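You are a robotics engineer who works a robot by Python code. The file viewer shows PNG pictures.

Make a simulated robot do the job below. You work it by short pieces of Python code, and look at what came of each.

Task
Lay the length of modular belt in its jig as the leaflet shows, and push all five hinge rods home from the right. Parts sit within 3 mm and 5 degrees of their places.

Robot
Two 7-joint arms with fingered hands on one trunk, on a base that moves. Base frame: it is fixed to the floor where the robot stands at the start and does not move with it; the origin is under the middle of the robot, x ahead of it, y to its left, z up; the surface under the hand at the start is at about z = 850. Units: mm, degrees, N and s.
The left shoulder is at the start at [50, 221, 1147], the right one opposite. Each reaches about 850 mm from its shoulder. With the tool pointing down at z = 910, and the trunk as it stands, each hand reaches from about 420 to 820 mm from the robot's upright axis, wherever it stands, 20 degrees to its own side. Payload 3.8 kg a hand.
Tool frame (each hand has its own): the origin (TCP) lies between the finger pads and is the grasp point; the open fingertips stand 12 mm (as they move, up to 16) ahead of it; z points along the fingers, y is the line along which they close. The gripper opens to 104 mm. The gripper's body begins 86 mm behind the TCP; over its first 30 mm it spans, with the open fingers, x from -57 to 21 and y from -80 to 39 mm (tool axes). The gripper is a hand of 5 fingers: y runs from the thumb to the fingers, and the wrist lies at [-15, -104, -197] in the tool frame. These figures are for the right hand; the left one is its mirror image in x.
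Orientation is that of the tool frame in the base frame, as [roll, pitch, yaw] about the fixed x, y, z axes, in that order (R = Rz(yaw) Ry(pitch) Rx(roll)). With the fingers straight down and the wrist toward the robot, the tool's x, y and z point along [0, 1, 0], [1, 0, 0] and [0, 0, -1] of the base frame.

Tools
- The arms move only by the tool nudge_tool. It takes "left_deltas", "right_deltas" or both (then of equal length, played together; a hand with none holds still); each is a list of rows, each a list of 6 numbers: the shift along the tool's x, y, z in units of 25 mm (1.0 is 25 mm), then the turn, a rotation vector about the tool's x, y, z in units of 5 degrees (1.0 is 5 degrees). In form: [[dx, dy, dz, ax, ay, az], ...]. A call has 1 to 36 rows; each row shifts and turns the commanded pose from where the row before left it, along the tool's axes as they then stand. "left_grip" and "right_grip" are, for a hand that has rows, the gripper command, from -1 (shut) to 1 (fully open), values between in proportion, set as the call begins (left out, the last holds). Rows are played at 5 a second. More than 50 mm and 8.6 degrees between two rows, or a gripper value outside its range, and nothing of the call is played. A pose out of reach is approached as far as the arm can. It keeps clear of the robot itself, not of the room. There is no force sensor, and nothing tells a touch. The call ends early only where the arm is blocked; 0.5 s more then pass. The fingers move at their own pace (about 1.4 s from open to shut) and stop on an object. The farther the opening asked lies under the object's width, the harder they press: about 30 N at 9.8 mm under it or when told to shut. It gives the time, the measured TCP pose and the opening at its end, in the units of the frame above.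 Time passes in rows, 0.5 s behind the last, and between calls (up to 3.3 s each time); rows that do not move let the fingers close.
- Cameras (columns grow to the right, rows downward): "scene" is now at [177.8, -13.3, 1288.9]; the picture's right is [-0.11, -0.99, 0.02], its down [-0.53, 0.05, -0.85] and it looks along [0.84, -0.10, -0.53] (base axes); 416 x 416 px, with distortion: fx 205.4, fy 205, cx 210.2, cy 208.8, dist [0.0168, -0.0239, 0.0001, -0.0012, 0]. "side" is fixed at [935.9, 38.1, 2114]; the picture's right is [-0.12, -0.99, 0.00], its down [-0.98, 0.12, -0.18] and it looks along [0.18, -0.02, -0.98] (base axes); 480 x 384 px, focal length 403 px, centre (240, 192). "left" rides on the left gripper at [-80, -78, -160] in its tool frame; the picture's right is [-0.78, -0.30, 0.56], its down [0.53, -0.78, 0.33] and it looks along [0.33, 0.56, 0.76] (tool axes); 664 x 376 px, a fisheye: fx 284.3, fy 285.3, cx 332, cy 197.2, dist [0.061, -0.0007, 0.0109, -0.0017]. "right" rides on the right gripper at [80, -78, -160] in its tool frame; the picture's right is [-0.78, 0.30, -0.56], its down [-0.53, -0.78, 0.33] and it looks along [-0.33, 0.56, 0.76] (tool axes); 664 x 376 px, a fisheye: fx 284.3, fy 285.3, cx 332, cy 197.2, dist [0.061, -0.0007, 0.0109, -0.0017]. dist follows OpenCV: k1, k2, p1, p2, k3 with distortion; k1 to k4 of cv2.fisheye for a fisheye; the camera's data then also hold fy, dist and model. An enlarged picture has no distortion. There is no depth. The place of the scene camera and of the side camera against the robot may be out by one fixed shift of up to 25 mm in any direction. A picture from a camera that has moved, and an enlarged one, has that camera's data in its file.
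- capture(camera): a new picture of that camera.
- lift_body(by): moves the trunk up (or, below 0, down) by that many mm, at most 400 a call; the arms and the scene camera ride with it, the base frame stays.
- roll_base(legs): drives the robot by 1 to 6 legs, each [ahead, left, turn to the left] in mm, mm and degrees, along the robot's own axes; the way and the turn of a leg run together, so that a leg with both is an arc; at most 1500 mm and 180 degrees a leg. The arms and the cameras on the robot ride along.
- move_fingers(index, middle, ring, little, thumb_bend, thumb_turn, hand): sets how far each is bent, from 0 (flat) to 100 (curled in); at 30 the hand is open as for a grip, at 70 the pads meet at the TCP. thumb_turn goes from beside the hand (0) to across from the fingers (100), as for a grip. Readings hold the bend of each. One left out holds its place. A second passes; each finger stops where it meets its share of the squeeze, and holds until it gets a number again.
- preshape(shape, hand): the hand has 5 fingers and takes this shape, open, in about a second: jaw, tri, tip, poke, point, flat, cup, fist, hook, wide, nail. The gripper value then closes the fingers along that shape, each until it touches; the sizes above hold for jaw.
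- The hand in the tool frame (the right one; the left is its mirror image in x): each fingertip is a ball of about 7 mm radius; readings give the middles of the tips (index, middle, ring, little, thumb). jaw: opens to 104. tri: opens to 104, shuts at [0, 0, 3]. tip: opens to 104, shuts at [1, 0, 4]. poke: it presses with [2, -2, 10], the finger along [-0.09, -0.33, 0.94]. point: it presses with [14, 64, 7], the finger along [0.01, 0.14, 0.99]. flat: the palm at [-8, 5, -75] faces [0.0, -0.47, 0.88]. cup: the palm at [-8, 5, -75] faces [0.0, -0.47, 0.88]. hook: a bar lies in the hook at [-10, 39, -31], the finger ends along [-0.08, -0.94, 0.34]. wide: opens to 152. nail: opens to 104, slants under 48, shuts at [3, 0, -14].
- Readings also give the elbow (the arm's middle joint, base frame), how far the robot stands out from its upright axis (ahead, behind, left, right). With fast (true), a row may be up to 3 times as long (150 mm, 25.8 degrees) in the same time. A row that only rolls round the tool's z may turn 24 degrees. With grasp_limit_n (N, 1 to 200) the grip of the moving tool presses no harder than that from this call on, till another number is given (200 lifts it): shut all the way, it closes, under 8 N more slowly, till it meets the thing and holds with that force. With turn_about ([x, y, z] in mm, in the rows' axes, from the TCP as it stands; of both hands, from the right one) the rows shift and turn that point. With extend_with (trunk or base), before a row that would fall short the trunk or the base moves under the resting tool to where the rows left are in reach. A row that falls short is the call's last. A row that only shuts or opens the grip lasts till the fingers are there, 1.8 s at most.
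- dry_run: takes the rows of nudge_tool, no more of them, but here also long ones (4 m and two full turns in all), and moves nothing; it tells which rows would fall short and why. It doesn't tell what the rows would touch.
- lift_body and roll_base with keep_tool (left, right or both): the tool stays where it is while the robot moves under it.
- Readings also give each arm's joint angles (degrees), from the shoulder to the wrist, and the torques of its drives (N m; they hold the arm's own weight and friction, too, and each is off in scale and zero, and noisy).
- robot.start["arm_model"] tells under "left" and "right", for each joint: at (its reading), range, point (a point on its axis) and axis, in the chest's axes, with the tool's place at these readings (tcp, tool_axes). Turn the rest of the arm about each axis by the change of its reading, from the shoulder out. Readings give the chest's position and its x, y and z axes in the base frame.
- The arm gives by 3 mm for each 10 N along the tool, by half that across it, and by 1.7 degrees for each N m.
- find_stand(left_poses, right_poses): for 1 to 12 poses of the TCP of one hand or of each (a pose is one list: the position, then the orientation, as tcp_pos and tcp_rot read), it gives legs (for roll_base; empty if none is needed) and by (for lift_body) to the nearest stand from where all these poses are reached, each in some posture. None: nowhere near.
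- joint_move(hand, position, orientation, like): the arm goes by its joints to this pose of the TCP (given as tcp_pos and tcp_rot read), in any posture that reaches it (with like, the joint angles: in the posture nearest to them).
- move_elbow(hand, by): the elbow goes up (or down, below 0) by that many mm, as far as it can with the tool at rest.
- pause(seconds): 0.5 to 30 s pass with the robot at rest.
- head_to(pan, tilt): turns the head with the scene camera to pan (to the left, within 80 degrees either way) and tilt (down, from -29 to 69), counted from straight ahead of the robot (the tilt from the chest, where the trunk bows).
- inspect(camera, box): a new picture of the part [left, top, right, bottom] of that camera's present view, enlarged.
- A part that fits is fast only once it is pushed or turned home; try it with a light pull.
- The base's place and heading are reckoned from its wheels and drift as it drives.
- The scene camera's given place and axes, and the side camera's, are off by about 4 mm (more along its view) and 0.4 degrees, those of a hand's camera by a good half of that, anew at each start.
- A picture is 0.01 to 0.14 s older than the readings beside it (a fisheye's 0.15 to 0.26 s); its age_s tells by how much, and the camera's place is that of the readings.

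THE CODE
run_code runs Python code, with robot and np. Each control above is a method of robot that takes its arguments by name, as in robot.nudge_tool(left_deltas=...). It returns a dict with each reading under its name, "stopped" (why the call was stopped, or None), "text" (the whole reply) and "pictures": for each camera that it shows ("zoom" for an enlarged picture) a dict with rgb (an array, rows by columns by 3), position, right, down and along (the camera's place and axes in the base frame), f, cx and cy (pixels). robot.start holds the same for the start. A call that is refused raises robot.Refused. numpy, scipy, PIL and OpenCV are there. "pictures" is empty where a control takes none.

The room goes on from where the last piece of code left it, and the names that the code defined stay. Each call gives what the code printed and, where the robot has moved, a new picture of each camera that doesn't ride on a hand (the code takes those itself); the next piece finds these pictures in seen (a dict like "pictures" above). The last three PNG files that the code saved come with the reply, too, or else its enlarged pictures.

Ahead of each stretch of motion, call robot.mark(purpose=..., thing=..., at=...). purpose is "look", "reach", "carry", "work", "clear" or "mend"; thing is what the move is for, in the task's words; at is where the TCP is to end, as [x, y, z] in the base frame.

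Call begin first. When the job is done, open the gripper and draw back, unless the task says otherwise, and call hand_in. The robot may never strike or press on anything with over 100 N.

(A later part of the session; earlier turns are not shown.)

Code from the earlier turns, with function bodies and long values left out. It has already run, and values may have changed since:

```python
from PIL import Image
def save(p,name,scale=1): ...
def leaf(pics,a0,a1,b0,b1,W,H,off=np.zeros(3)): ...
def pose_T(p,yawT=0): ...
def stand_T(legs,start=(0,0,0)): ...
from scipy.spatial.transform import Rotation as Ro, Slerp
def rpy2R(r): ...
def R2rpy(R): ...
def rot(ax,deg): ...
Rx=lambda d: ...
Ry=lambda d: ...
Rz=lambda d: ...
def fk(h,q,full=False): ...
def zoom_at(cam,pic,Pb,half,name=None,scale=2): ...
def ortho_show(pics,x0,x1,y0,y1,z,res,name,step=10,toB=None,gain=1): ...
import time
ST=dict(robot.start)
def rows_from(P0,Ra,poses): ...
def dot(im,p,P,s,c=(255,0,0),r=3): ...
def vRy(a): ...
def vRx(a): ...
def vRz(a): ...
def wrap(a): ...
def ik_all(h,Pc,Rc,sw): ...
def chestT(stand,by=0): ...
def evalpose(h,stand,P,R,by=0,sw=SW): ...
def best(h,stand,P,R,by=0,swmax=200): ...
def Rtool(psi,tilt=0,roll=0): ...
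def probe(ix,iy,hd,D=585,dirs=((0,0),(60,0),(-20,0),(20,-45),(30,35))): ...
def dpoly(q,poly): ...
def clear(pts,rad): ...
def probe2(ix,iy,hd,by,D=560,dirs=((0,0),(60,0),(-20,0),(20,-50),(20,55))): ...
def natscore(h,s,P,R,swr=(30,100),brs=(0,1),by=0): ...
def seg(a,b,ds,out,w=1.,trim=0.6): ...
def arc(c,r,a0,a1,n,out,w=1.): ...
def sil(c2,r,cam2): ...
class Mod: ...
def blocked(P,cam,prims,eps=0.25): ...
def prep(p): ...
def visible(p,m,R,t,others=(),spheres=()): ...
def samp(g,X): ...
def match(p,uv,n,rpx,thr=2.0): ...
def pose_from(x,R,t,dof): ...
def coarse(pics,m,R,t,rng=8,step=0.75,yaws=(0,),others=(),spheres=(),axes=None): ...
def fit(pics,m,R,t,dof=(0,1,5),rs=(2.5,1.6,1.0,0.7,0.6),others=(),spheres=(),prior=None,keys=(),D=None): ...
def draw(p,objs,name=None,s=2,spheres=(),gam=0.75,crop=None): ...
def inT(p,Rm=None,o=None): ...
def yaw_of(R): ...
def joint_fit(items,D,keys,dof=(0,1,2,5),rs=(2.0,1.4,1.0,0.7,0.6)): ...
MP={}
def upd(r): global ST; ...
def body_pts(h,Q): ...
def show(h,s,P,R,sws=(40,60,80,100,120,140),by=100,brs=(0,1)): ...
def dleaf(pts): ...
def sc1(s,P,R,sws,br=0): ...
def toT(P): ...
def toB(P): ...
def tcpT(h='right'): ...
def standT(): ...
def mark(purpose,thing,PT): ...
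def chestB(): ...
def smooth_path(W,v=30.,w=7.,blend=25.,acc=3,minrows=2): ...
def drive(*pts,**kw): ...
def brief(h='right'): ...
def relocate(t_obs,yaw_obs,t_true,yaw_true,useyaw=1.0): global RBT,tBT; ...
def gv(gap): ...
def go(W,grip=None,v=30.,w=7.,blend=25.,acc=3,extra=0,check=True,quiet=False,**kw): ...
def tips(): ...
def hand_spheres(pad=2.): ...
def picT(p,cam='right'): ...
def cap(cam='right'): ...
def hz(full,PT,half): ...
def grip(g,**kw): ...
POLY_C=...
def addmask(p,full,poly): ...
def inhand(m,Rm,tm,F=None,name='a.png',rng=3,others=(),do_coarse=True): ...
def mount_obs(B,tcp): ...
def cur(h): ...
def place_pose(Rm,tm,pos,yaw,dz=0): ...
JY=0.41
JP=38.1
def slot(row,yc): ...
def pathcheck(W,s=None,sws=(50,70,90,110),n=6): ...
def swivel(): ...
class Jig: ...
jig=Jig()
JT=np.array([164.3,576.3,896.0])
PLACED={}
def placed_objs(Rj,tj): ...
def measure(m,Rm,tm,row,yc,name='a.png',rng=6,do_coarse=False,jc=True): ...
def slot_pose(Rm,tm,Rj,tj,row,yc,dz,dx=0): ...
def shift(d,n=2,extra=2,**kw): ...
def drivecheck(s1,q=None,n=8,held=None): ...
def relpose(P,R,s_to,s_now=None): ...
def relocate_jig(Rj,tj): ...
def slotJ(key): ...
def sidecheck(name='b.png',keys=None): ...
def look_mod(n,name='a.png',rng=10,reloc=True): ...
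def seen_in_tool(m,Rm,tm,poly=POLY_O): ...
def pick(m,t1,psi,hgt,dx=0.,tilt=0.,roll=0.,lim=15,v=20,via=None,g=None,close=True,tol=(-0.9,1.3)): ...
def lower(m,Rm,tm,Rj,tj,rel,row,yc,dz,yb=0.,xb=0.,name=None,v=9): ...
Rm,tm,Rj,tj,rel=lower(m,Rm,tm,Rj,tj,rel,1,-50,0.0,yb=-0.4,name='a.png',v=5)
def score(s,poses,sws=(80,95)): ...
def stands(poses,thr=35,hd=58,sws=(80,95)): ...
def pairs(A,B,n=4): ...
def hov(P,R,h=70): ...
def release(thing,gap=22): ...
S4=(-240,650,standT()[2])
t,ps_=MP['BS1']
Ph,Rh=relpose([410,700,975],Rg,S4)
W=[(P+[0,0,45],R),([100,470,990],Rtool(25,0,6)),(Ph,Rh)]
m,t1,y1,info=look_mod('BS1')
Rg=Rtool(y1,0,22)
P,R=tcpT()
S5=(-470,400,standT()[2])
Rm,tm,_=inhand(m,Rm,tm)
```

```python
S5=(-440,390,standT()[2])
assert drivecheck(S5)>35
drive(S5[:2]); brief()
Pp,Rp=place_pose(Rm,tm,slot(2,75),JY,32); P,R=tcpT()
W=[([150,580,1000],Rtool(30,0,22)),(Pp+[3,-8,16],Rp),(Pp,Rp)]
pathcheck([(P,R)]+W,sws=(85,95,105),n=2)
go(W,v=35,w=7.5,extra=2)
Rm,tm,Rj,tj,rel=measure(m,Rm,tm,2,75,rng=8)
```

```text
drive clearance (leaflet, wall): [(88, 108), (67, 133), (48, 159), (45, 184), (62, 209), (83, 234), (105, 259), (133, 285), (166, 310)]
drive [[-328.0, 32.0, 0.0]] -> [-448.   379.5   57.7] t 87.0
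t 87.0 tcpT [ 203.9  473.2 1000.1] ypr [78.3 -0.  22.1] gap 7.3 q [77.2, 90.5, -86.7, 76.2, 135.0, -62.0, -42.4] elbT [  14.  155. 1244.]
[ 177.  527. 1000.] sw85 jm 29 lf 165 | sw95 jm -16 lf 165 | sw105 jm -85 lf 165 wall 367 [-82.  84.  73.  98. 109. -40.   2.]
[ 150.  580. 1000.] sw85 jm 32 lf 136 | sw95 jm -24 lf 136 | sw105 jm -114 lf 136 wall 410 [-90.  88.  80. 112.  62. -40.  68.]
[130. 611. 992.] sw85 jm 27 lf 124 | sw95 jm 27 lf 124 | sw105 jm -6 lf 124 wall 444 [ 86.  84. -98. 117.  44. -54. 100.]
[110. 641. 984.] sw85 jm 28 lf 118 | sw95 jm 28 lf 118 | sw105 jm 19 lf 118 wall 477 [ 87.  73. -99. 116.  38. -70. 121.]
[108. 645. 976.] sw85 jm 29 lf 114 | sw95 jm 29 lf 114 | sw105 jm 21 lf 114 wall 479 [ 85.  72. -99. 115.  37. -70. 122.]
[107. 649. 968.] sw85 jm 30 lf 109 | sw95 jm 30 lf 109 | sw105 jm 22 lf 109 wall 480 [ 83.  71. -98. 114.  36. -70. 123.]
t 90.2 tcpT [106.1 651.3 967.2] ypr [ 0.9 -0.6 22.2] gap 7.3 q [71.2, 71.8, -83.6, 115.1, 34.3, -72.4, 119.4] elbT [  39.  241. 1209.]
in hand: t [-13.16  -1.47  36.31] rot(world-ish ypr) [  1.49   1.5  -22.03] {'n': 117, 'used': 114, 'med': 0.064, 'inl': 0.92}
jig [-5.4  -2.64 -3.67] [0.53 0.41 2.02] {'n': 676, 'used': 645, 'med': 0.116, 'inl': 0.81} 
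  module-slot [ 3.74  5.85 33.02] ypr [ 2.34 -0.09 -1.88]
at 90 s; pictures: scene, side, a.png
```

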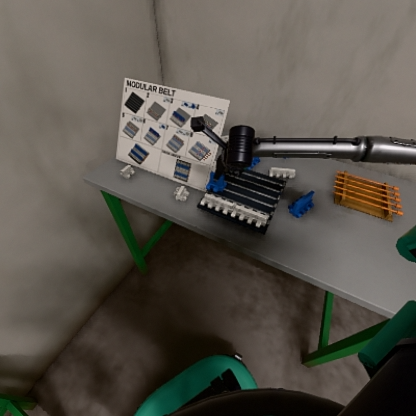

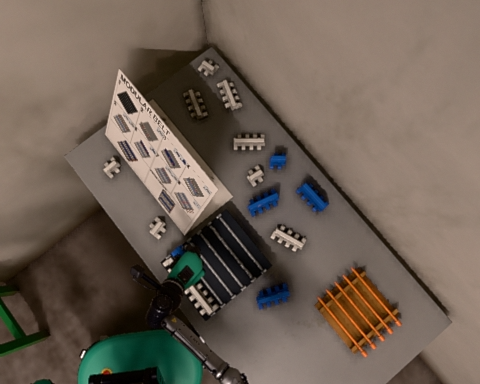

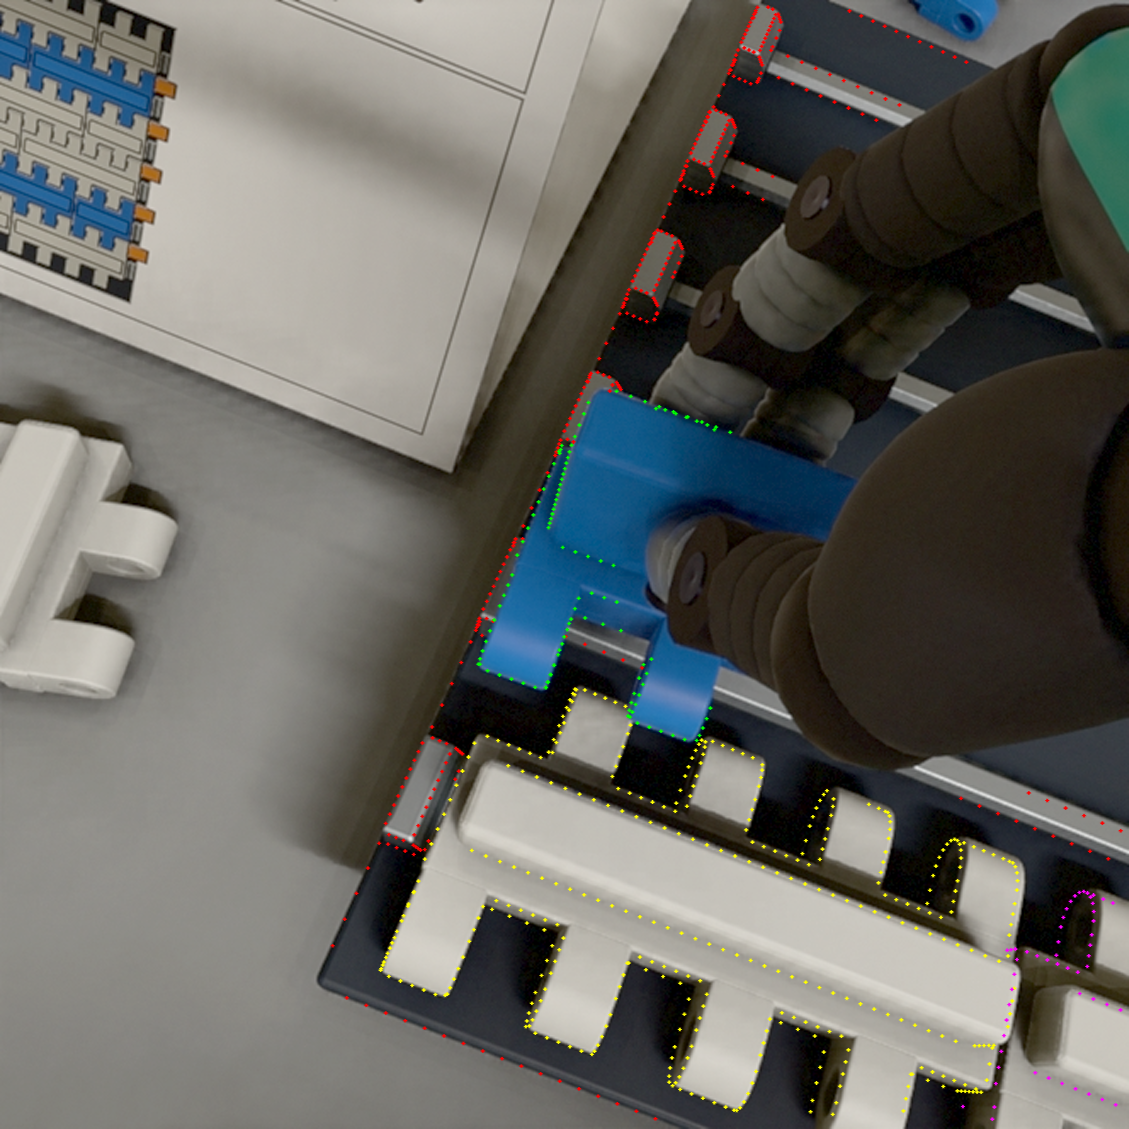

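```python
class Comp:
    kind='C'
    def __init__(s,parts): s.parts=parts; s._c={}
    def prims(s):
        if 'p' not in s._c:
            B,C=jig.prims(); B=list(B); C=list(C)
            for mm,Rr,tr in s.parts:
                b,c=mm.prims(); B+=[(np.array(lo)+tr+[.15,0,0],np.array(hi)+tr-[.15,0,0]) for lo,hi in b]; C+=[(a+tr[0],z+tr[2],y0+tr[1],y1+tr[1],r-.15) for a,z,y0,y1,r in c]
            s._c['p']=(B,C)
        return s._c['p']
    def edges(s,cam):
        key=tuple(np.round(cam,0))
        if key not in s._c:
            o=[jig.edges(cam)]
            for mm,Rr,tr in s.parts:
                E=mm.edges(Rr.T@(cam-tr)); o.append(np.c_[E[:,:3]@Rr.T+tr,E[:,3:6]@Rr.T,E[:,6]*0.7])
            s._c[key]=np.concatenate(o)
        return s._c[key]
def hand_spheres(pad=1.5):
    P,R=tcpT(); ft=np.array(ST['right_fingertips']); S=[]
    def chain(pts):
        for (a,ra),(b,rb) in zip(pts[:-1],pts[1:]):
            for f in np.linspace(0,1,4,endpoint=False): S.append((np.array(a)*(1-f)+np.array(b)*f,ra*(1-f)+rb*f+pad))
    d=ft[4][1]+11; chain([(ft[4],8.5),((0,-18+d*.9,-14),11),((0,-33+d*.5,-47),13),((0,-36,-75),19),((-5,-40,-105),30)])
    for i in (0,1):
        d=ft[i][1]-11; x=ft[i][0]; chain([(ft[i],7),((x,28+d*.9,-6),9.5),((x,47+d*.6,-28),10),((x,32,-75),12)])
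    for x in (-25,-39): chain([((x,-6,-65),8),((x,4,-43),10),((x,30,-32),11),((x,28,-75),12)])
    S+=[(np.array(c,float),r) for c,r in (((-15,0,-95),42),((-15,-30,-115),42),((-15,-55,-135),44),((-15,-80,-165),44),((-15,-104,-197),60))]
    return [(R@c+P,r) for c,r in S]
SCN={'off':np.array([-13.,-4.5,8.])}
def fit_belt(F,row,yc,rng,others,poly=POLY_C,extra=()):
    pts_=[slot(row,95),slot(min(row+2,5.5),85),slot(max(row-1.5,0.7),80),slot(min(row+2,5.5),max(yc+25,-20)),slot(max(0.7,row-1),yc-25),slot(max(0.7,row-1),min(60,yc+50))]+list(extra)
    pj=[addmask(hz(F,q,48),F,poly) for q in pts_]; Cm=Comp(list(PLACED.values())); Rj,tj=Rz(JY),JT.copy()
    Rj,tj=coarse(pj,Cm,Rj,tj,rng=rng,step=.8,others=others)
    Rj,tj,info=fit(pj,Cm,Rj,tj,dof=(0,1,2,5),rs=(3,2,1.2,.8),others=others)
    R6,t6,info6=fit(pj,Cm,Rj,tj,dof=range(6),rs=(.8,.6),others=others)
    if np.abs(Ro.from_matrix(R6).as_euler('ZYX',degrees=True)[1:]).max()<0.5: Rj,tj,info=R6,t6,info6
    return Cm,Rj,tj,info
def scene_view(Cm,Rj,tj,c,others=(),half=60):
    "head camera zoom on c, moved so that it agrees with the jig as the hand camera sees it"
    Fs=cap('scene'); o=SCN['off']; sph=[(q+o,r) for q,r in hand_spheres()]; oth=[(a,b,t+o) for a,b,t in others]
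    ps=[hz(Fs,q+o,half) for q in (c,slot(1.3,-70),slot(1.3,60),slot(4.5,-80))]
    Ra,ta=coarse(ps,Cm,Rj,tj+o,rng=5,step=.8,others=oth,spheres=sph); Ra,ta,info=fit(ps,Cm,Ra,ta,dof=range(6),rs=(3,2,1.2,.8,.6),others=oth,spheres=sph)
    q={k:v for k,v in ps[0].items()}; D=Rj@Ra.T; q['position']=D@(q['position']-ta)+tj
    for k in ('right','down','along'): q[k]=D@q[k]
    if info['inl']>0.5: SCN['off']=ta-tj
    return q,info
def measure(m,Rm,tm,row,yc,name='a.png',rng=6,do_coarse=False,two=False):
    F=cap(); Rm,tm,ph=inhand(m,Rm,tm,F,name=None,do_coarse=do_coarse); P,R=tcpT(); held=(m,R@Rm,R@tm+P)
    Cm,Rj,tj,info=fit_belt(F,row,yc,rng,[held]); q=None
    if two:
        q,inf2=scene_view(Cm,Rj,tj,held[2]+[0,0,18],[held]); sph=hand_spheres(); ph2=dict(ph)
        R1,t1,inf3=fit([q],m,held[1],held[2],dof=(0,1,2),rs=(2,1.2,.8),others=[(Cm,Rj,tj)],spheres=sph,prior=(.1,.1,.1,0,0,0))
        R1,t1,inf3=fit([ph,q],m,held[1],held[2],dof=range(6),rs=(2,1.4,1,.7,.5),others=[(Cm,Rj,tj)],spheres=sph); print('  two views: moved',(t1-held[2]).round(2),inf2['inl'],inf3)
        if inf2['inl']>0.45 and inf3['inl']>0.55: held=(m,R1,t1); Rm,tm=R.T@R1,R.T@(t1-P)
    rel=Rj.T@(held[2]-tj)-[(row-3.5)*JP,yc,0]
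    print('jig',(tj-JT).round(2),Ro.from_matrix(Rj).as_euler('ZYX',degrees=True).round(2),info,'\n  module-slot',rel.round(2),'ypr',Ro.from_matrix(Rj.T@held[1]).as_euler('ZYX',degrees=True).round(2))
    if name:
        pv=addmask(hz(F,held[2]+[0,10,10],75),F,POLY_C); im=draw(pv,[(Cm,Rj,tj),held],None,1.3,gam=.6)
        if q is not None: im=np.concatenate([im,draw(q,[(Cm,Rj,tj),held],None,im.shape[0]/416,gam=.6,spheres=hand_spheres())[:im.shape[0]]],1)
        Image.fromarray(im).save(name)
    return Rm,tm,Rj,tj,rel
t0=time.time(); Rm,tm,Rj,tj,rel=measure(m,Rm,tm,2,75,rng=8,two=True); print(time.time()-t0)
```

```text
in hand: t [-13.12  -1.48  36.23] rot(world-ish ypr) [  1.49   1.46 -22.03] {'n': 117, 'used': 115, 'med': 0.063, 'inl': 0.93}
  two views: moved [ 0.12  0.25 -2.98] 0.82 {'n': 303, 'used': 288, 'med': 0.115, 'inl': 0.85}
jig [-4.97 -3.07 -0.78] [0.57 0.24 0.1 ] {'n': 1833, 'used': 1775, 'med': 0.122, 'inl': 0.9} 
  module-slot [ 3.61  5.41 30.09] ypr [2.48 1.6  0.17]
33.29707479476929
at 90 s; pictures: a.png
```

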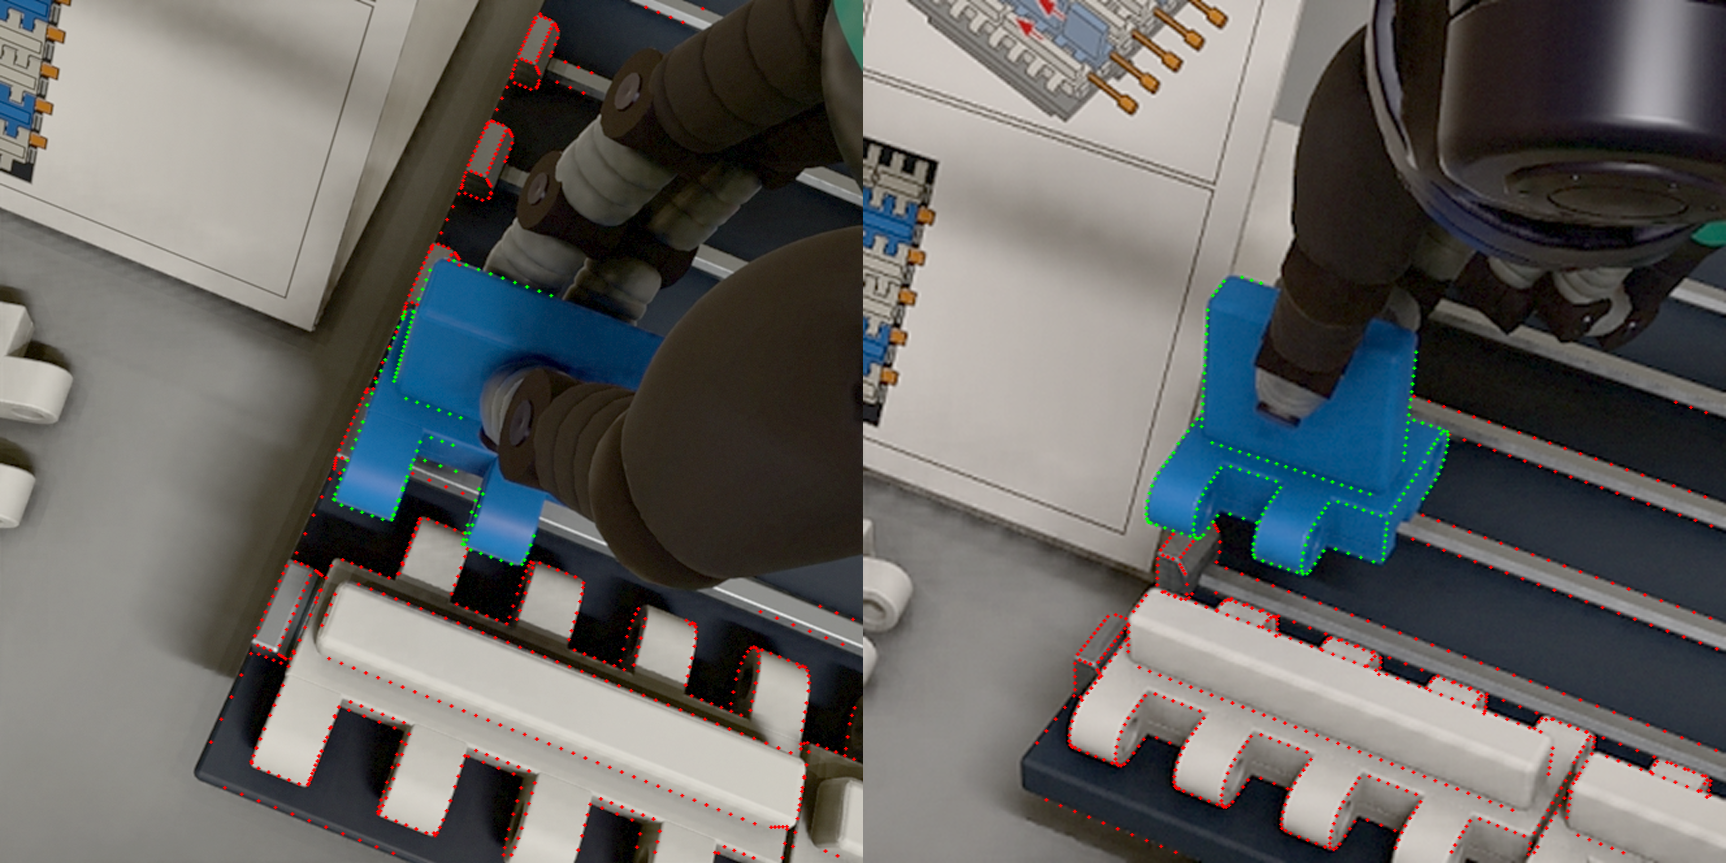

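```python
def lower(m,Rm,tm,Rj,tj,rel,row,yc,dz,yb=0.,xb=0.,name=None,v=9):
    relocate_jig(Rj,tj); dR=Rz(0.5*(JY-yaw_of(Rj))); Rj2=dR@Rj; tj2=np.array([JT[0],JT[1],tj[2]])
    W=[slot_pose(Rm,tm,Rj2,tj2,row,yc+yb,dz,xb)]
    if np.hypot(rel[0]-xb,rel[1]-yb)>2 and rel[2]>dz+6: W=[slot_pose(Rm,tm,Rj2,tj2,row,yc+yb,max(dz+3,rel[2]-5),xb)]+W
    go(W,v=v,blend=4,acc=1.6,extra=2)
    return measure(m,Rm,tm,row,yc,name=name,rng=4,two=True)
def seat(row,yc,yb,xb=0.,zfin=-1.0,tol=1.3):
    global Rm,tm,Rj,tj,rel
    Rm,tm,Rj,tj,rel=lower(m,Rm,tm,Rj,tj,rel,row,yc,15.5,yb=yb,xb=xb,name='b.png')
    if abs(rel[1]-yb)<tol and abs(rel[0]-xb)<1.6:
        Rm,tm,Rj,tj,rel=lower(m,Rm,tm,Rj,tj,rel,row,yc,zfin,yb=yb,xb=xb,name='a.png',v=5); return True
    print('not lined up'); return False
seat(2,75,0.4)
```

```text
t 91.7 tcpT [106.2 649.6 953. ] ypr [-1.7 -2.2 21.9] gap 6.6 q [69.3, 70.6, -84.6, 115.6, 30.2, -75.0, 123.9] elbT [  48.  250. 1202.]
in hand: t [-13.41  -0.68  38.35] rot(world-ish ypr) [  0.35  -0.06 -21.55] {'n': 121, 'used': 118, 'med': 0.06, 'inl': 0.94}
  two views: moved [ 0.35  0.04 -1.69] 0.82 {'n': 271, 'used': 261, 'med': 0.128, 'inl': 0.85}
jig [-0.45 -0.31 -0.68] [0.33 0.16 0.01] {'n': 1945, 'used': 1876, 'med': 0.121, 'inl': 0.83} 
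  module-slot [ 1.13  0.8  15.24] ypr [-1.55 -1.64  0.29]
t 93.2 tcpT [106.9 648.3 938.8] ypr [-0.2 -0.7 21.8] gap 6.6 q [67.9, 70.8, -84.9, 114.3, 30.5, -71.7, 123.0] elbT [  46.  245. 1196.]
in hand: t [-14.5    1.14  41.74] rot(world-ish ypr) [  0.21   0.76 -21.95] {'n': 116, 'used': 114, 'med': 0.076, 'inl': 0.95}
  two views: moved [-0.84 -0.14  2.23] 0.82 {'n': 209, 'used': 206, 'med': 0.103, 'inl': 0.93}
jig [ 0.49 -0.56 -0.25] [0.37 0.25 0.28] {'n': 1918, 'used': 1844, 'med': 0.113, 'inl': 0.8} 
  module-slot [ 0.63 -0.21  0.5 ] ypr [-1.   -0.79 -0.31]
at 93 s; pictures: scene, side, b.png, a.png
```

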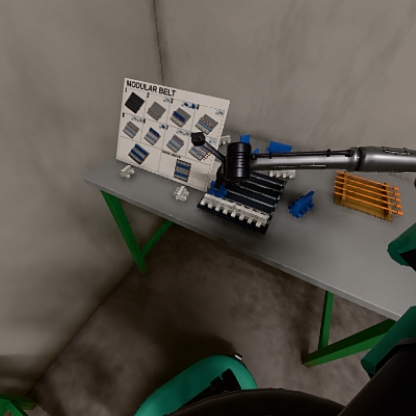

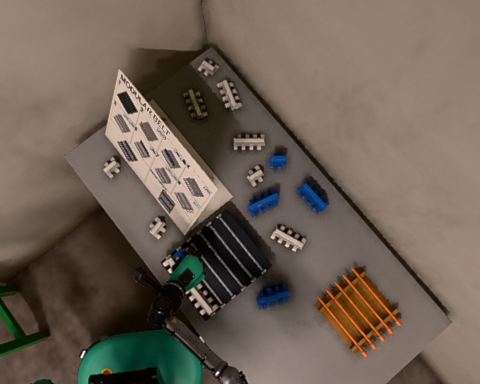

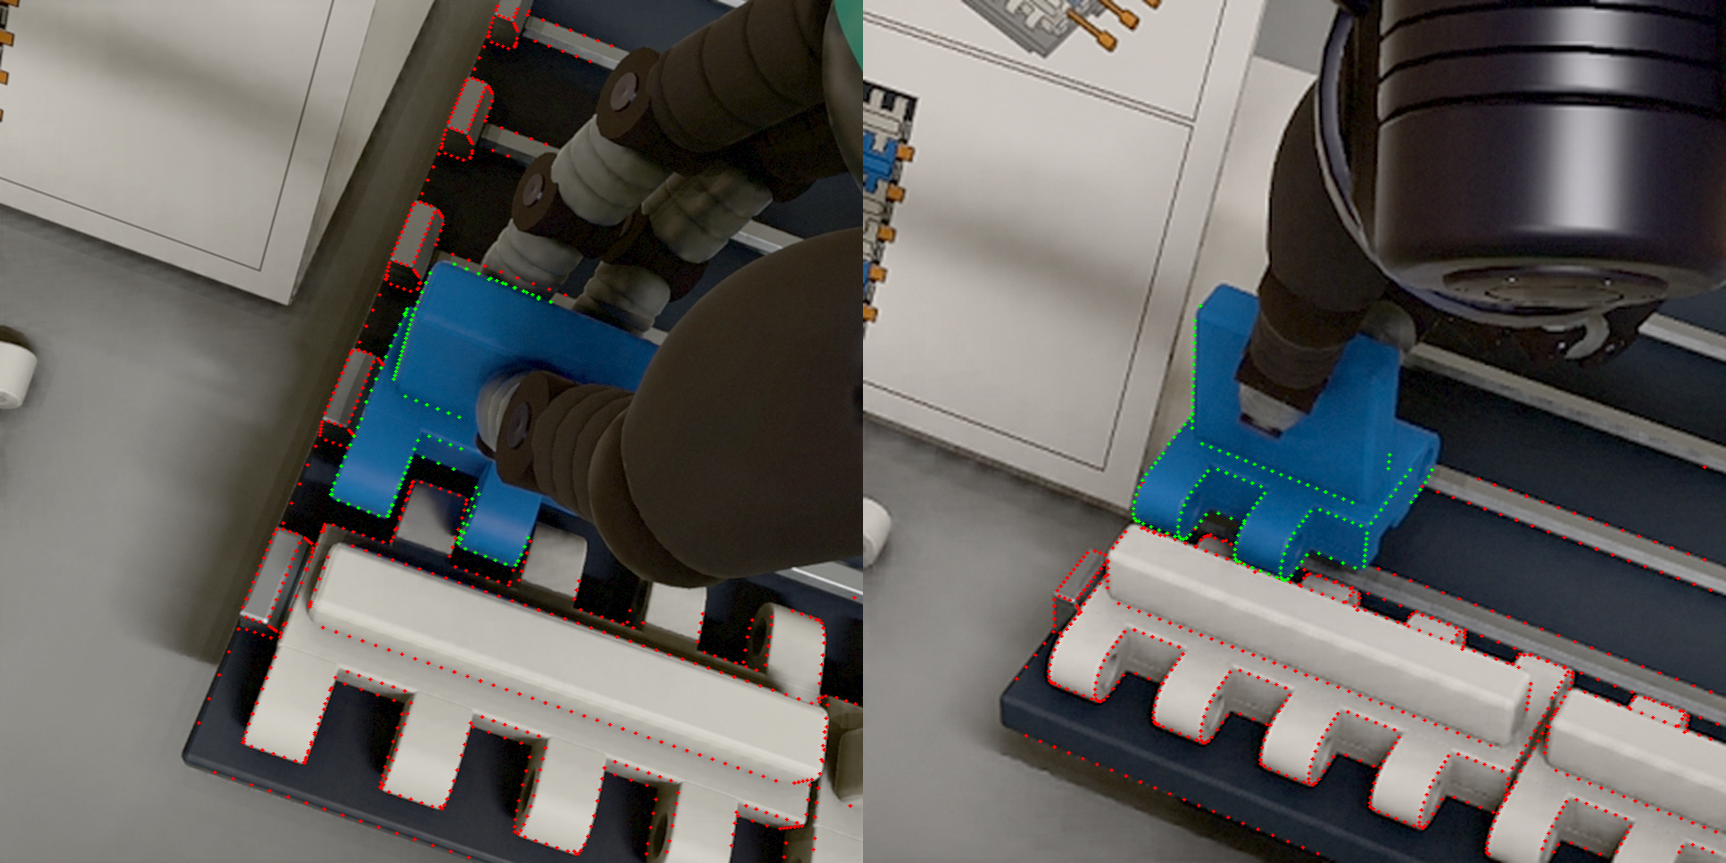

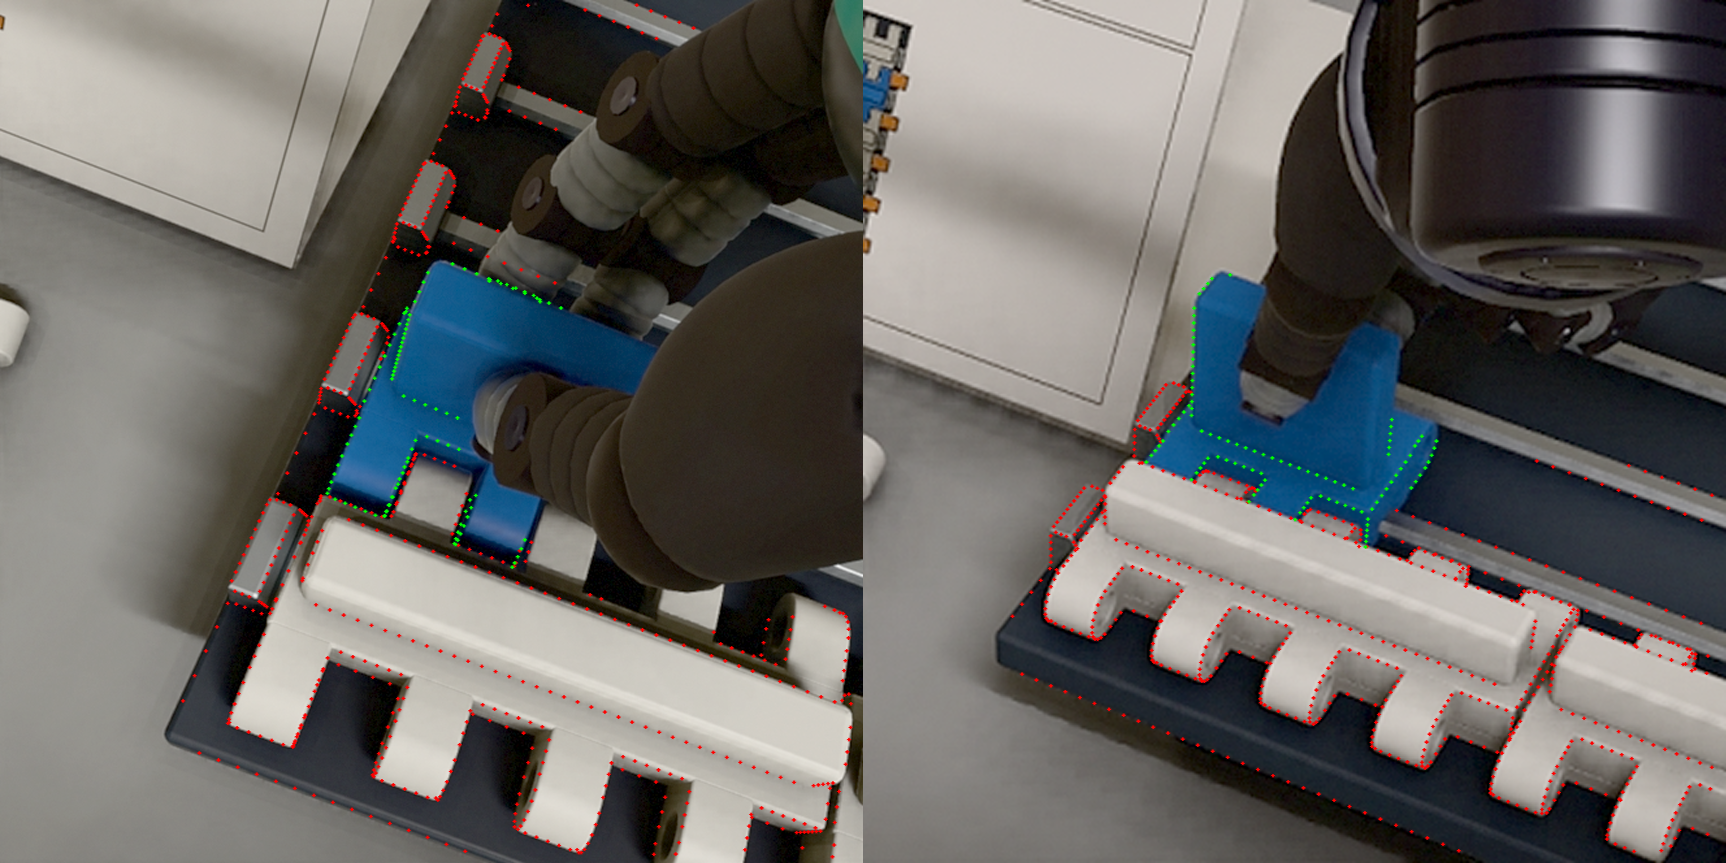

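```python
def done(key,name,m,row,yc):
    PLACED[key]=(m,np.eye(3),np.array([(row-3.5)*JP+rel[0],yc+rel[1],0.6])); del MP[name]; relocate_jig(Rj,tj)
done('r2L','BS1',m,2,75)
P,R=tcpT(); t,ps_=MP['BL1']; Rg=Rtool(ps_)
W=[(P+[0,0,45],R),([170,520,995],Rtool(30,0,10)),([t[0],t[1],965],Rg)]
pathcheck([(P,R)]+W,sws=(80,90,100),n=2); show('right',standT(),slot(2,0)+[0,0,60],Rtool(0),sws=(80,95),brs=(0,))
release('short blue module'); mark('reach','long blue module',[t[0],t[1],893])
go(W,grip=gv(30),v=35,w=7.5,extra=2)
sidecheck(); m,t1,y1,info=look_mod('BL1')
```

```text
[106. 649. 961.] sw80 jm 29 lf 108 | sw90 jm 29 lf 108 | sw100 jm 29 lf 108 wall 482 [ 69.  71. -83. 115.  32. -74. 121.]
[106. 649. 984.] sw80 jm 27 lf 117 | sw90 jm 27 lf 117 | sw100 jm 27 lf 117 wall 482 [ 73.  72. -84. 117.  35. -75. 120.]
[138. 584. 989.] sw80 jm 25 lf 138 | sw90 jm 25 lf 137 | sw100 jm -5 lf 137 wall 438 [ 27.  85. -37. 119.  42. -62.  93.]
[170. 520. 995.] sw80 jm 28 lf 175 | sw90 jm -2 lf 175 | sw100 jm -59 lf 175 wall 397 [-68.  80.  61. 116.  58. -52.  59.]
[203. 458. 980.] sw80 jm 15 lf 220 | sw90 jm -7 lf 220 | sw100 jm -38 lf 220 wall 359 [-73.  73.  66. 108.  78. -44.  16.]
[237. 396. 965.] sw80 jm 14 lf 273 | sw90 jm -5 lf 273 | sw100 jm -29 lf 273 wall 326 [-71.  71.  64.  96. 101. -47. -29.]
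   sw 80.0 br 0 [ 47.  69. -56. 116.  36. -95.  99.] jm 20 leaf 139 wall 480 self 216 [  35.  234. 1171.]
   sw 95.0 br 0 [ 86.  72. -99. 116.  45. -87. 109.] jm 28 leaf 139 wall 480 self 218 [  47.  245. 1233.]
gap 22.4 [[9.0, 17.6, 3.9], [-9.4, 16.8, 3.4]] [0.5, -19.3, 3.1] [62.0, 62.0, 96.0, 97.0, 62.0, 100.0] t 94.7
t 98.1 tcpT [240.7 396.2 966. ] ypr [67.2 -0.1  0.4] gap 29.0 q [73.9, 106.7, -90.2, 94.8, 115.5, -38.4, -34.5] elbT [ -23.   92. 1266.]
r1L dx -0.04 dy 0.28 yaw 0.21 0.72
r1R dx 0.26 dy -0.74 yaw 0.05 0.8
r2L dx 0.17 dy -0.13 yaw -0.44 0.67
BL1 offset [ 1.35 -0.72 -0.1 ] yaw 0.19 {'n': 342, 'used': 342, 'med': 0.105, 'inl': 0.94}
at 98 s; pictures: scene, side, b.png, a.png
```

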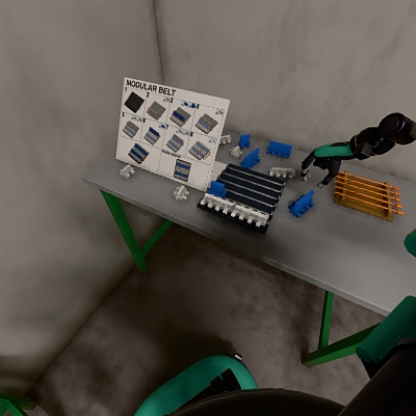

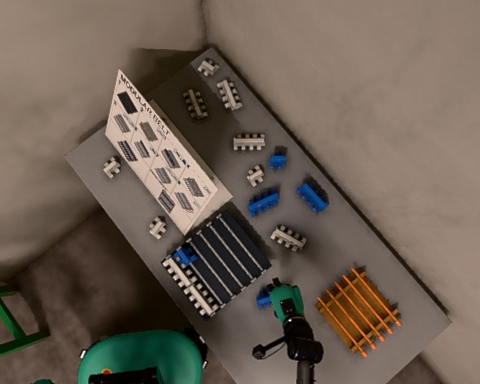

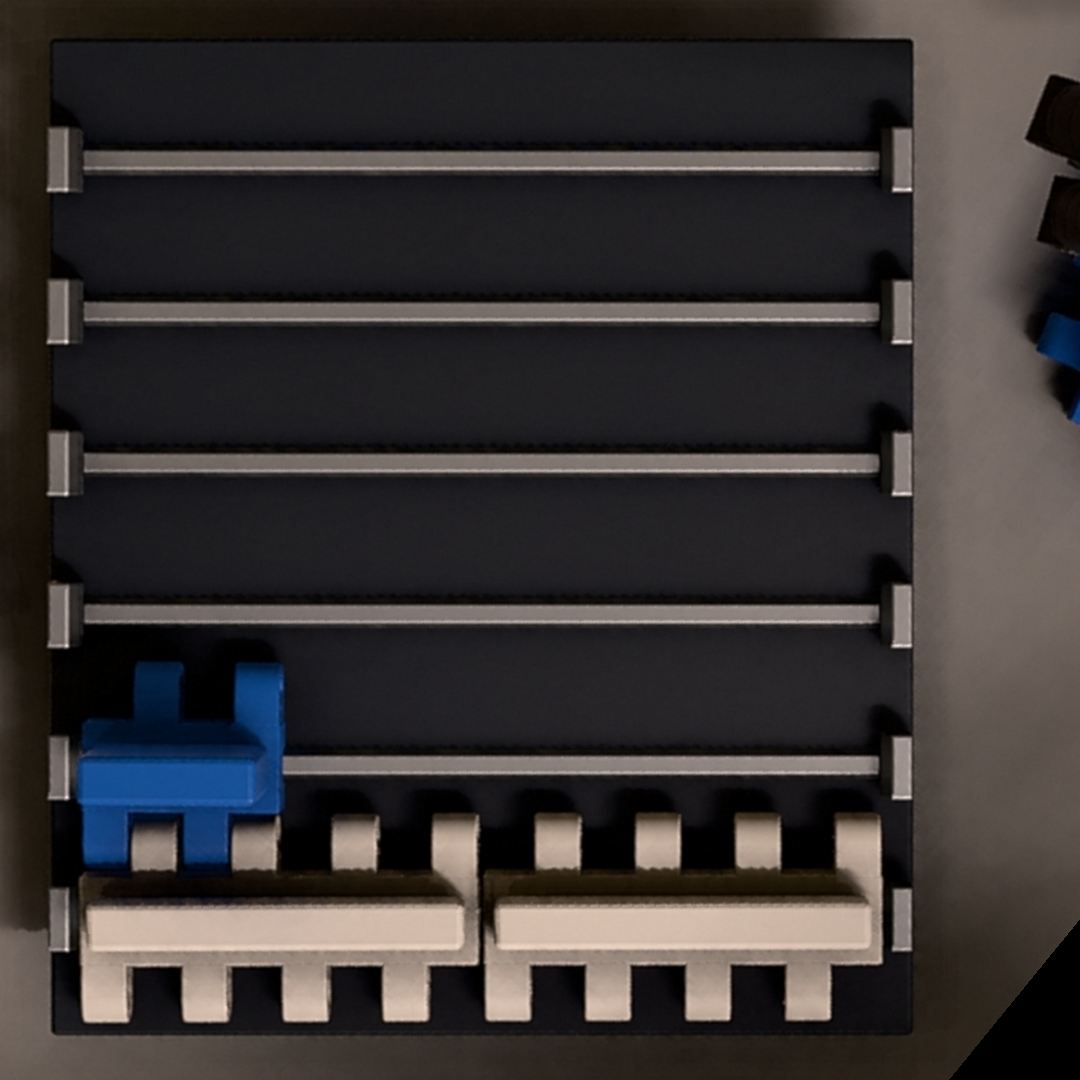

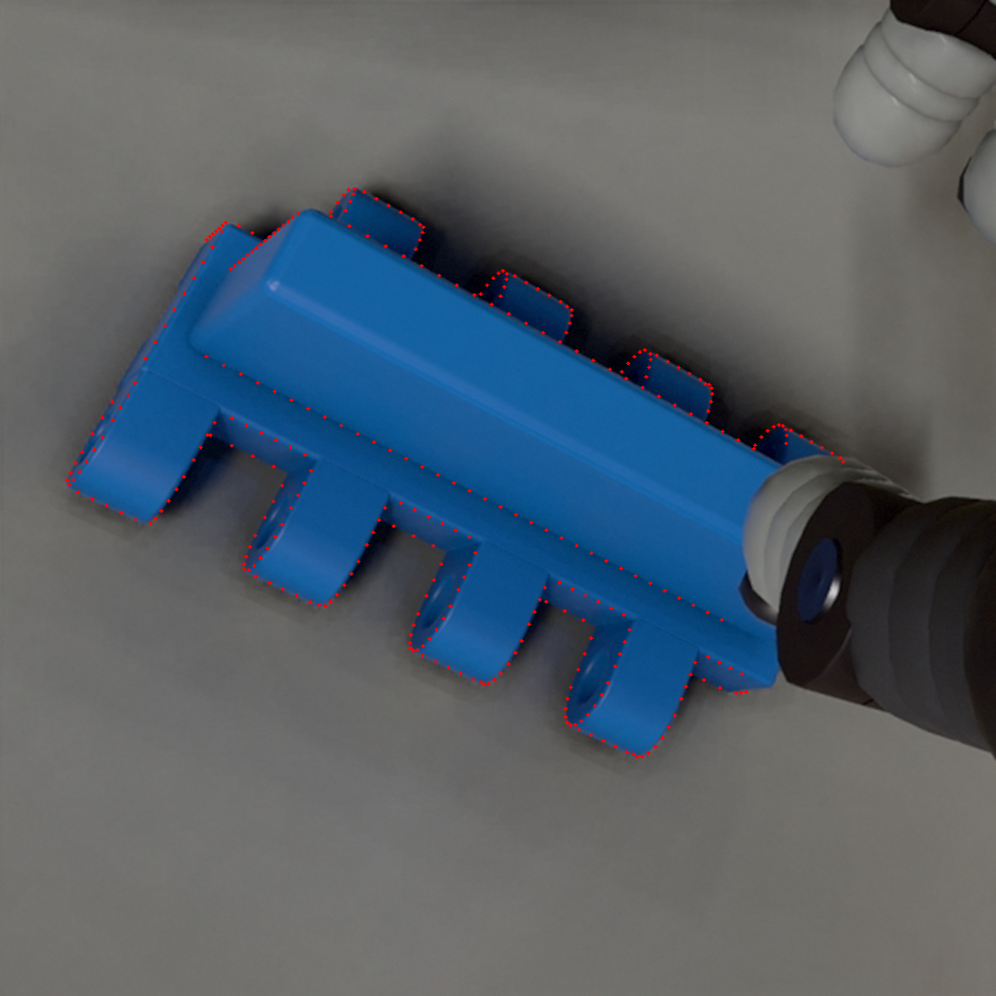

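```python
Rm,tm=pick(m,t1,y1,41,tol=(-3,3))
mark('carry','long blue module',slot(2,0)+[0,0,41]); P,R=tcpT()
Pp,Rp=place_pose(Rm,tm,slot(2,-5),JY,32)
go([(P+[0,0,75],R),([175,490,990],Rtool(25)),(Pp+[4,-10,12],Rp),(Pp,Rp)],v=33,w=7.5,extra=2)
Rm,tm,Rj,tj,rel=measure(m,Rm,tm,2,0,rng=6,do_coarse=True,two=True)
```

```text
t 99.8 tcpT [236.3 395.7 892.2] ypr [67.  -0.1 -0.3] gap 29.0 q [71.9, 101.3, -99.7, 90.6, 122.1, -27.2, -42.5] elbT [ -11.  114. 1251.]
grasp error (across, along, up) [ 0.7 -0.8 -1. ] {'n': 191, 'used': 189, 'med': 0.127, 'inl': 0.9}
gap 6.2 [[8.1, 12.0, 3.7], [-8.9, 11.2, 4.1]] [0.2, -9.7, 2.8] [66.0, 66.0, 97.0, 98.0, 68.0, 100.0] t 101.3
t 104.9 tcpT [106.1 571.  966.3] ypr [ 0.3  0.1 -0.5] gap 6.3 q [68.3, 73.6, -78.1, 117.6, 42.5, -91.6, 103.2] elbT [  41.  234. 1211.]
in hand: t [ 1.28  0.42 40.41] rot(world-ish ypr) [-0.65  1.13  0.61] {'n': 212, 'used': 204, 'med': 0.101, 'inl': 0.87}
  two views: moved [ 0.05 -0.07 -0.3 ] 0.81 {'n': 520, 'used': 507, 'med': 0.159, 'inl': 0.86}
jig [-1.64  0.19 -0.07] [0.35 0.17 0.15] {'n': 2494, 'used': 2350, 'med': 0.143, 'inl': 0.83} 
  module-slot [ 0.9  -4.25 29.54] ypr [-0.65  1.24 -0.01]
at 105 s; pictures: scene, side, a.png
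```

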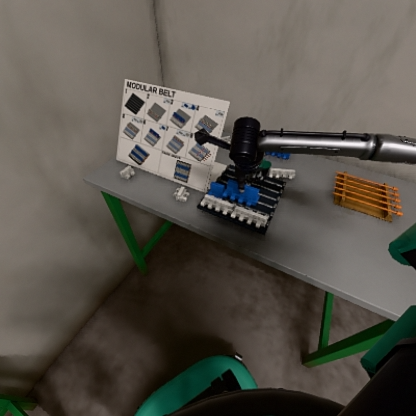

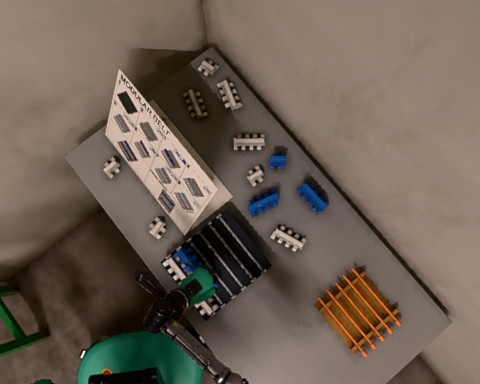

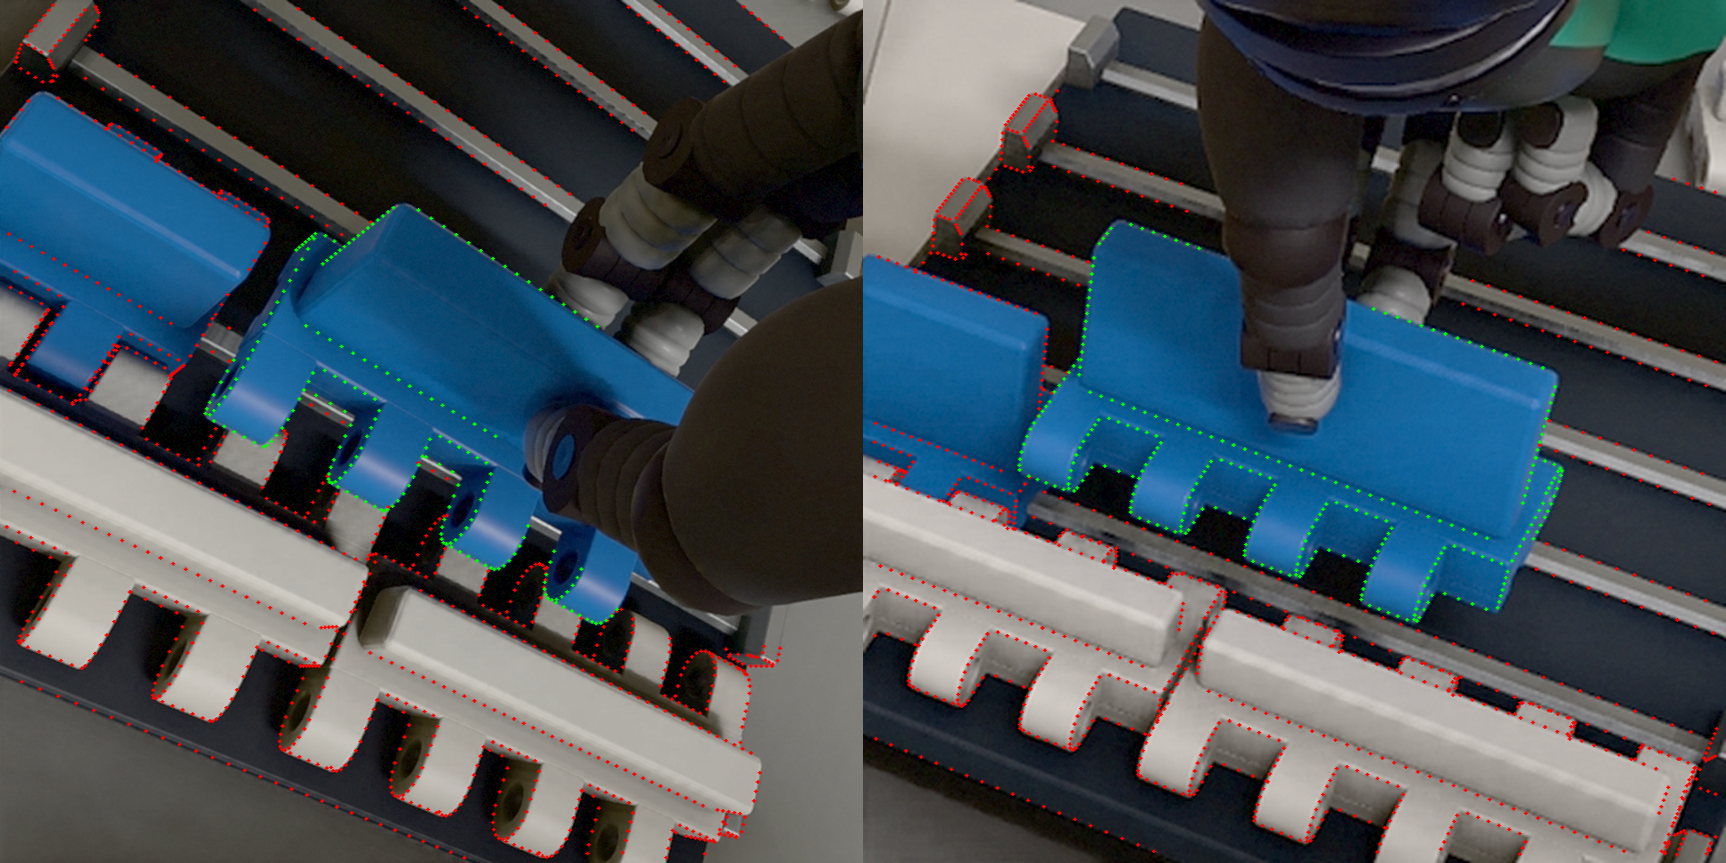

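```python
seat(2,0,-0.35,tol=1.0)
```

```text
t 106.2 tcpT [108.2 575.8 952.6] ypr [ 0.9 -1.2 -0.4] gap 6.3 q [66.9, 72.5, -79.1, 116.9, 39.8, -90.7, 104.4] elbT [  44.  236. 1206.]
in hand: t [ 1.51  0.22 39.91] rot(world-ish ypr) [-0.45  1.04  0.91] {'n': 214, 'used': 206, 'med': 0.123, 'inl': 0.83}
  two views: moved [ 0.95 -1.03 -1.7 ] 0.81 {'n': 521, 'used': 510, 'med': 0.201, 'inl': 0.75}
jig [ 1.33  0.9  -1.43] [0.4  0.09 0.2 ] {'n': 2470, 'used': 2347, 'med': 0.129, 'inl': 0.82} 
  module-slot [ 1.66 -0.69 16.37] ypr [-0.49 -0.26 -0.44]
not lined up
at 106 s; pictures: scene, side, b.png
```

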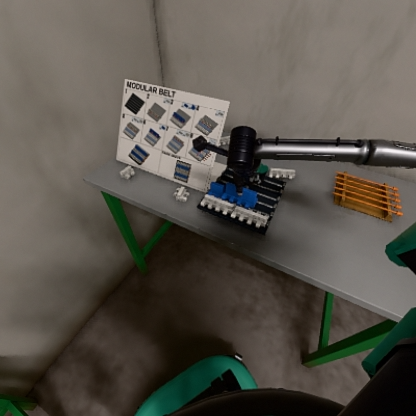

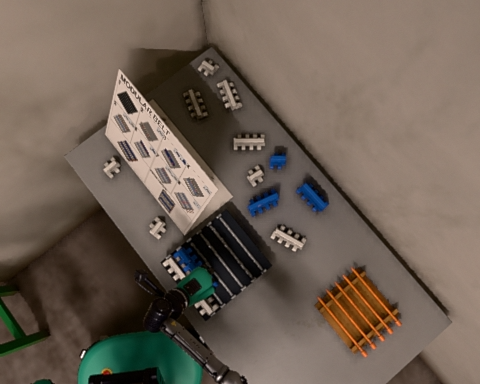

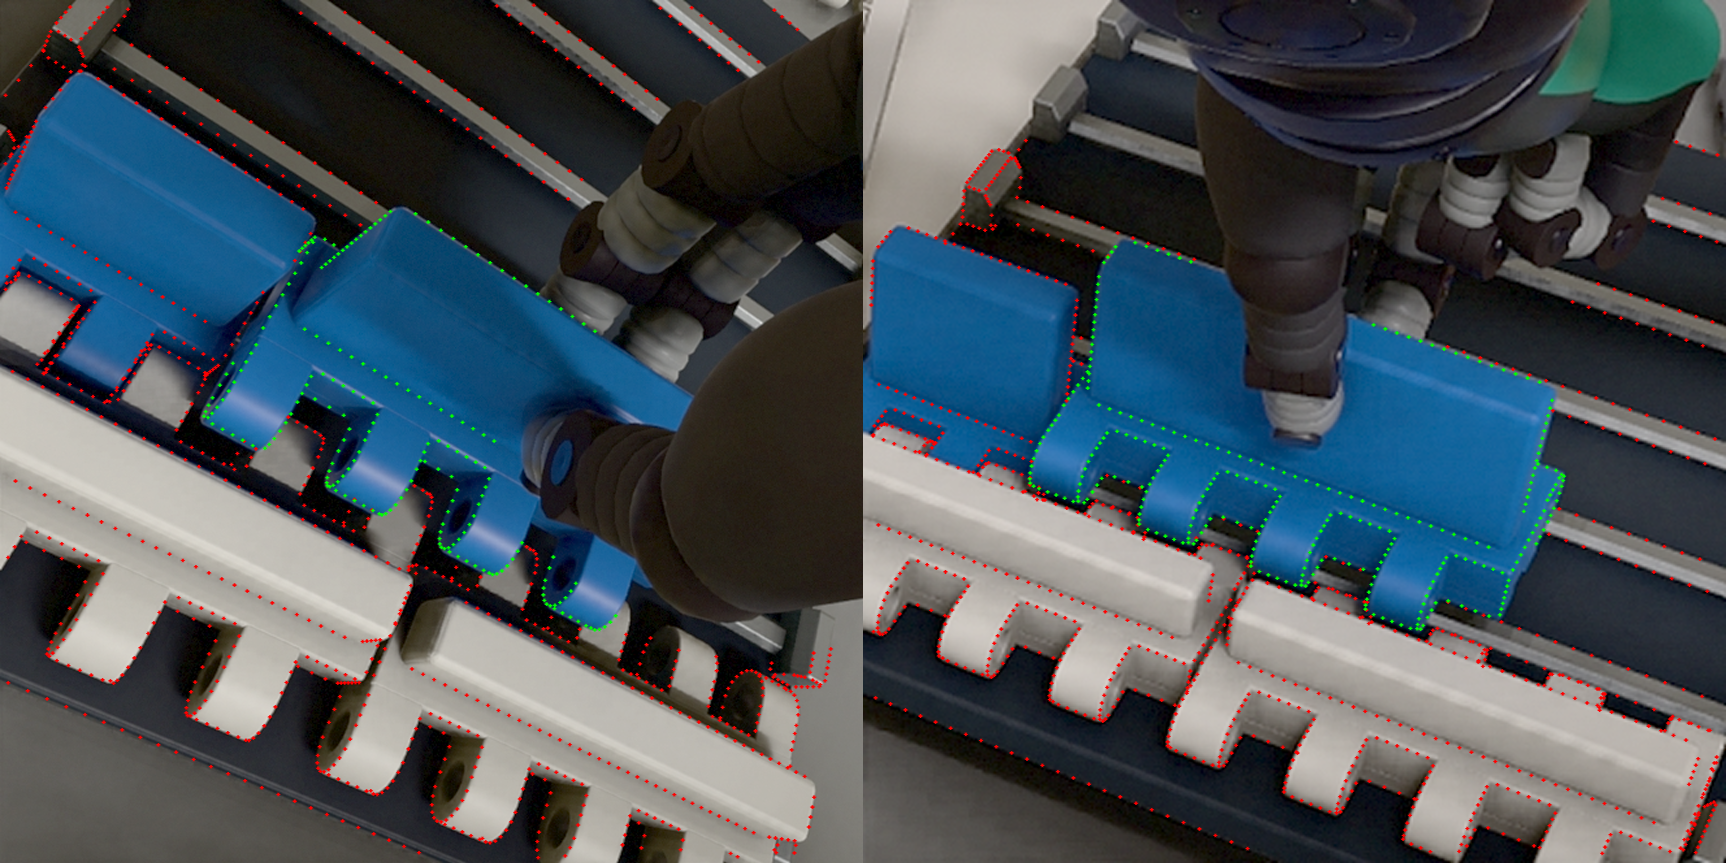

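```python
upd(robot.pause(seconds=0.5))
Rm,tm,Rj,tj,rel=measure(m,Rm,tm,2,0,rng=4,two=True)
```

```text
in hand: t [ 1.49  0.27 40.04] rot(world-ish ypr) [-0.44  1.1   0.88] {'n': 212, 'used': 200, 'med': 0.136, 'inl': 0.83}
  two views: moved [ 0.61 -0.54 -1.09] 0.81 {'n': 521, 'used': 509, 'med': 0.192, 'inl': 0.77}
jig [ 1.    1.59 -0.62] [0.4  0.1  0.21] {'n': 2447, 'used': 2332, 'med': 0.127, 'inl': 0.81} 
  module-slot [ 1.74 -0.99 16.02] ypr [-0.24 -0.29 -0.01]
at 107 s; pictures: scene, side, a.png
```

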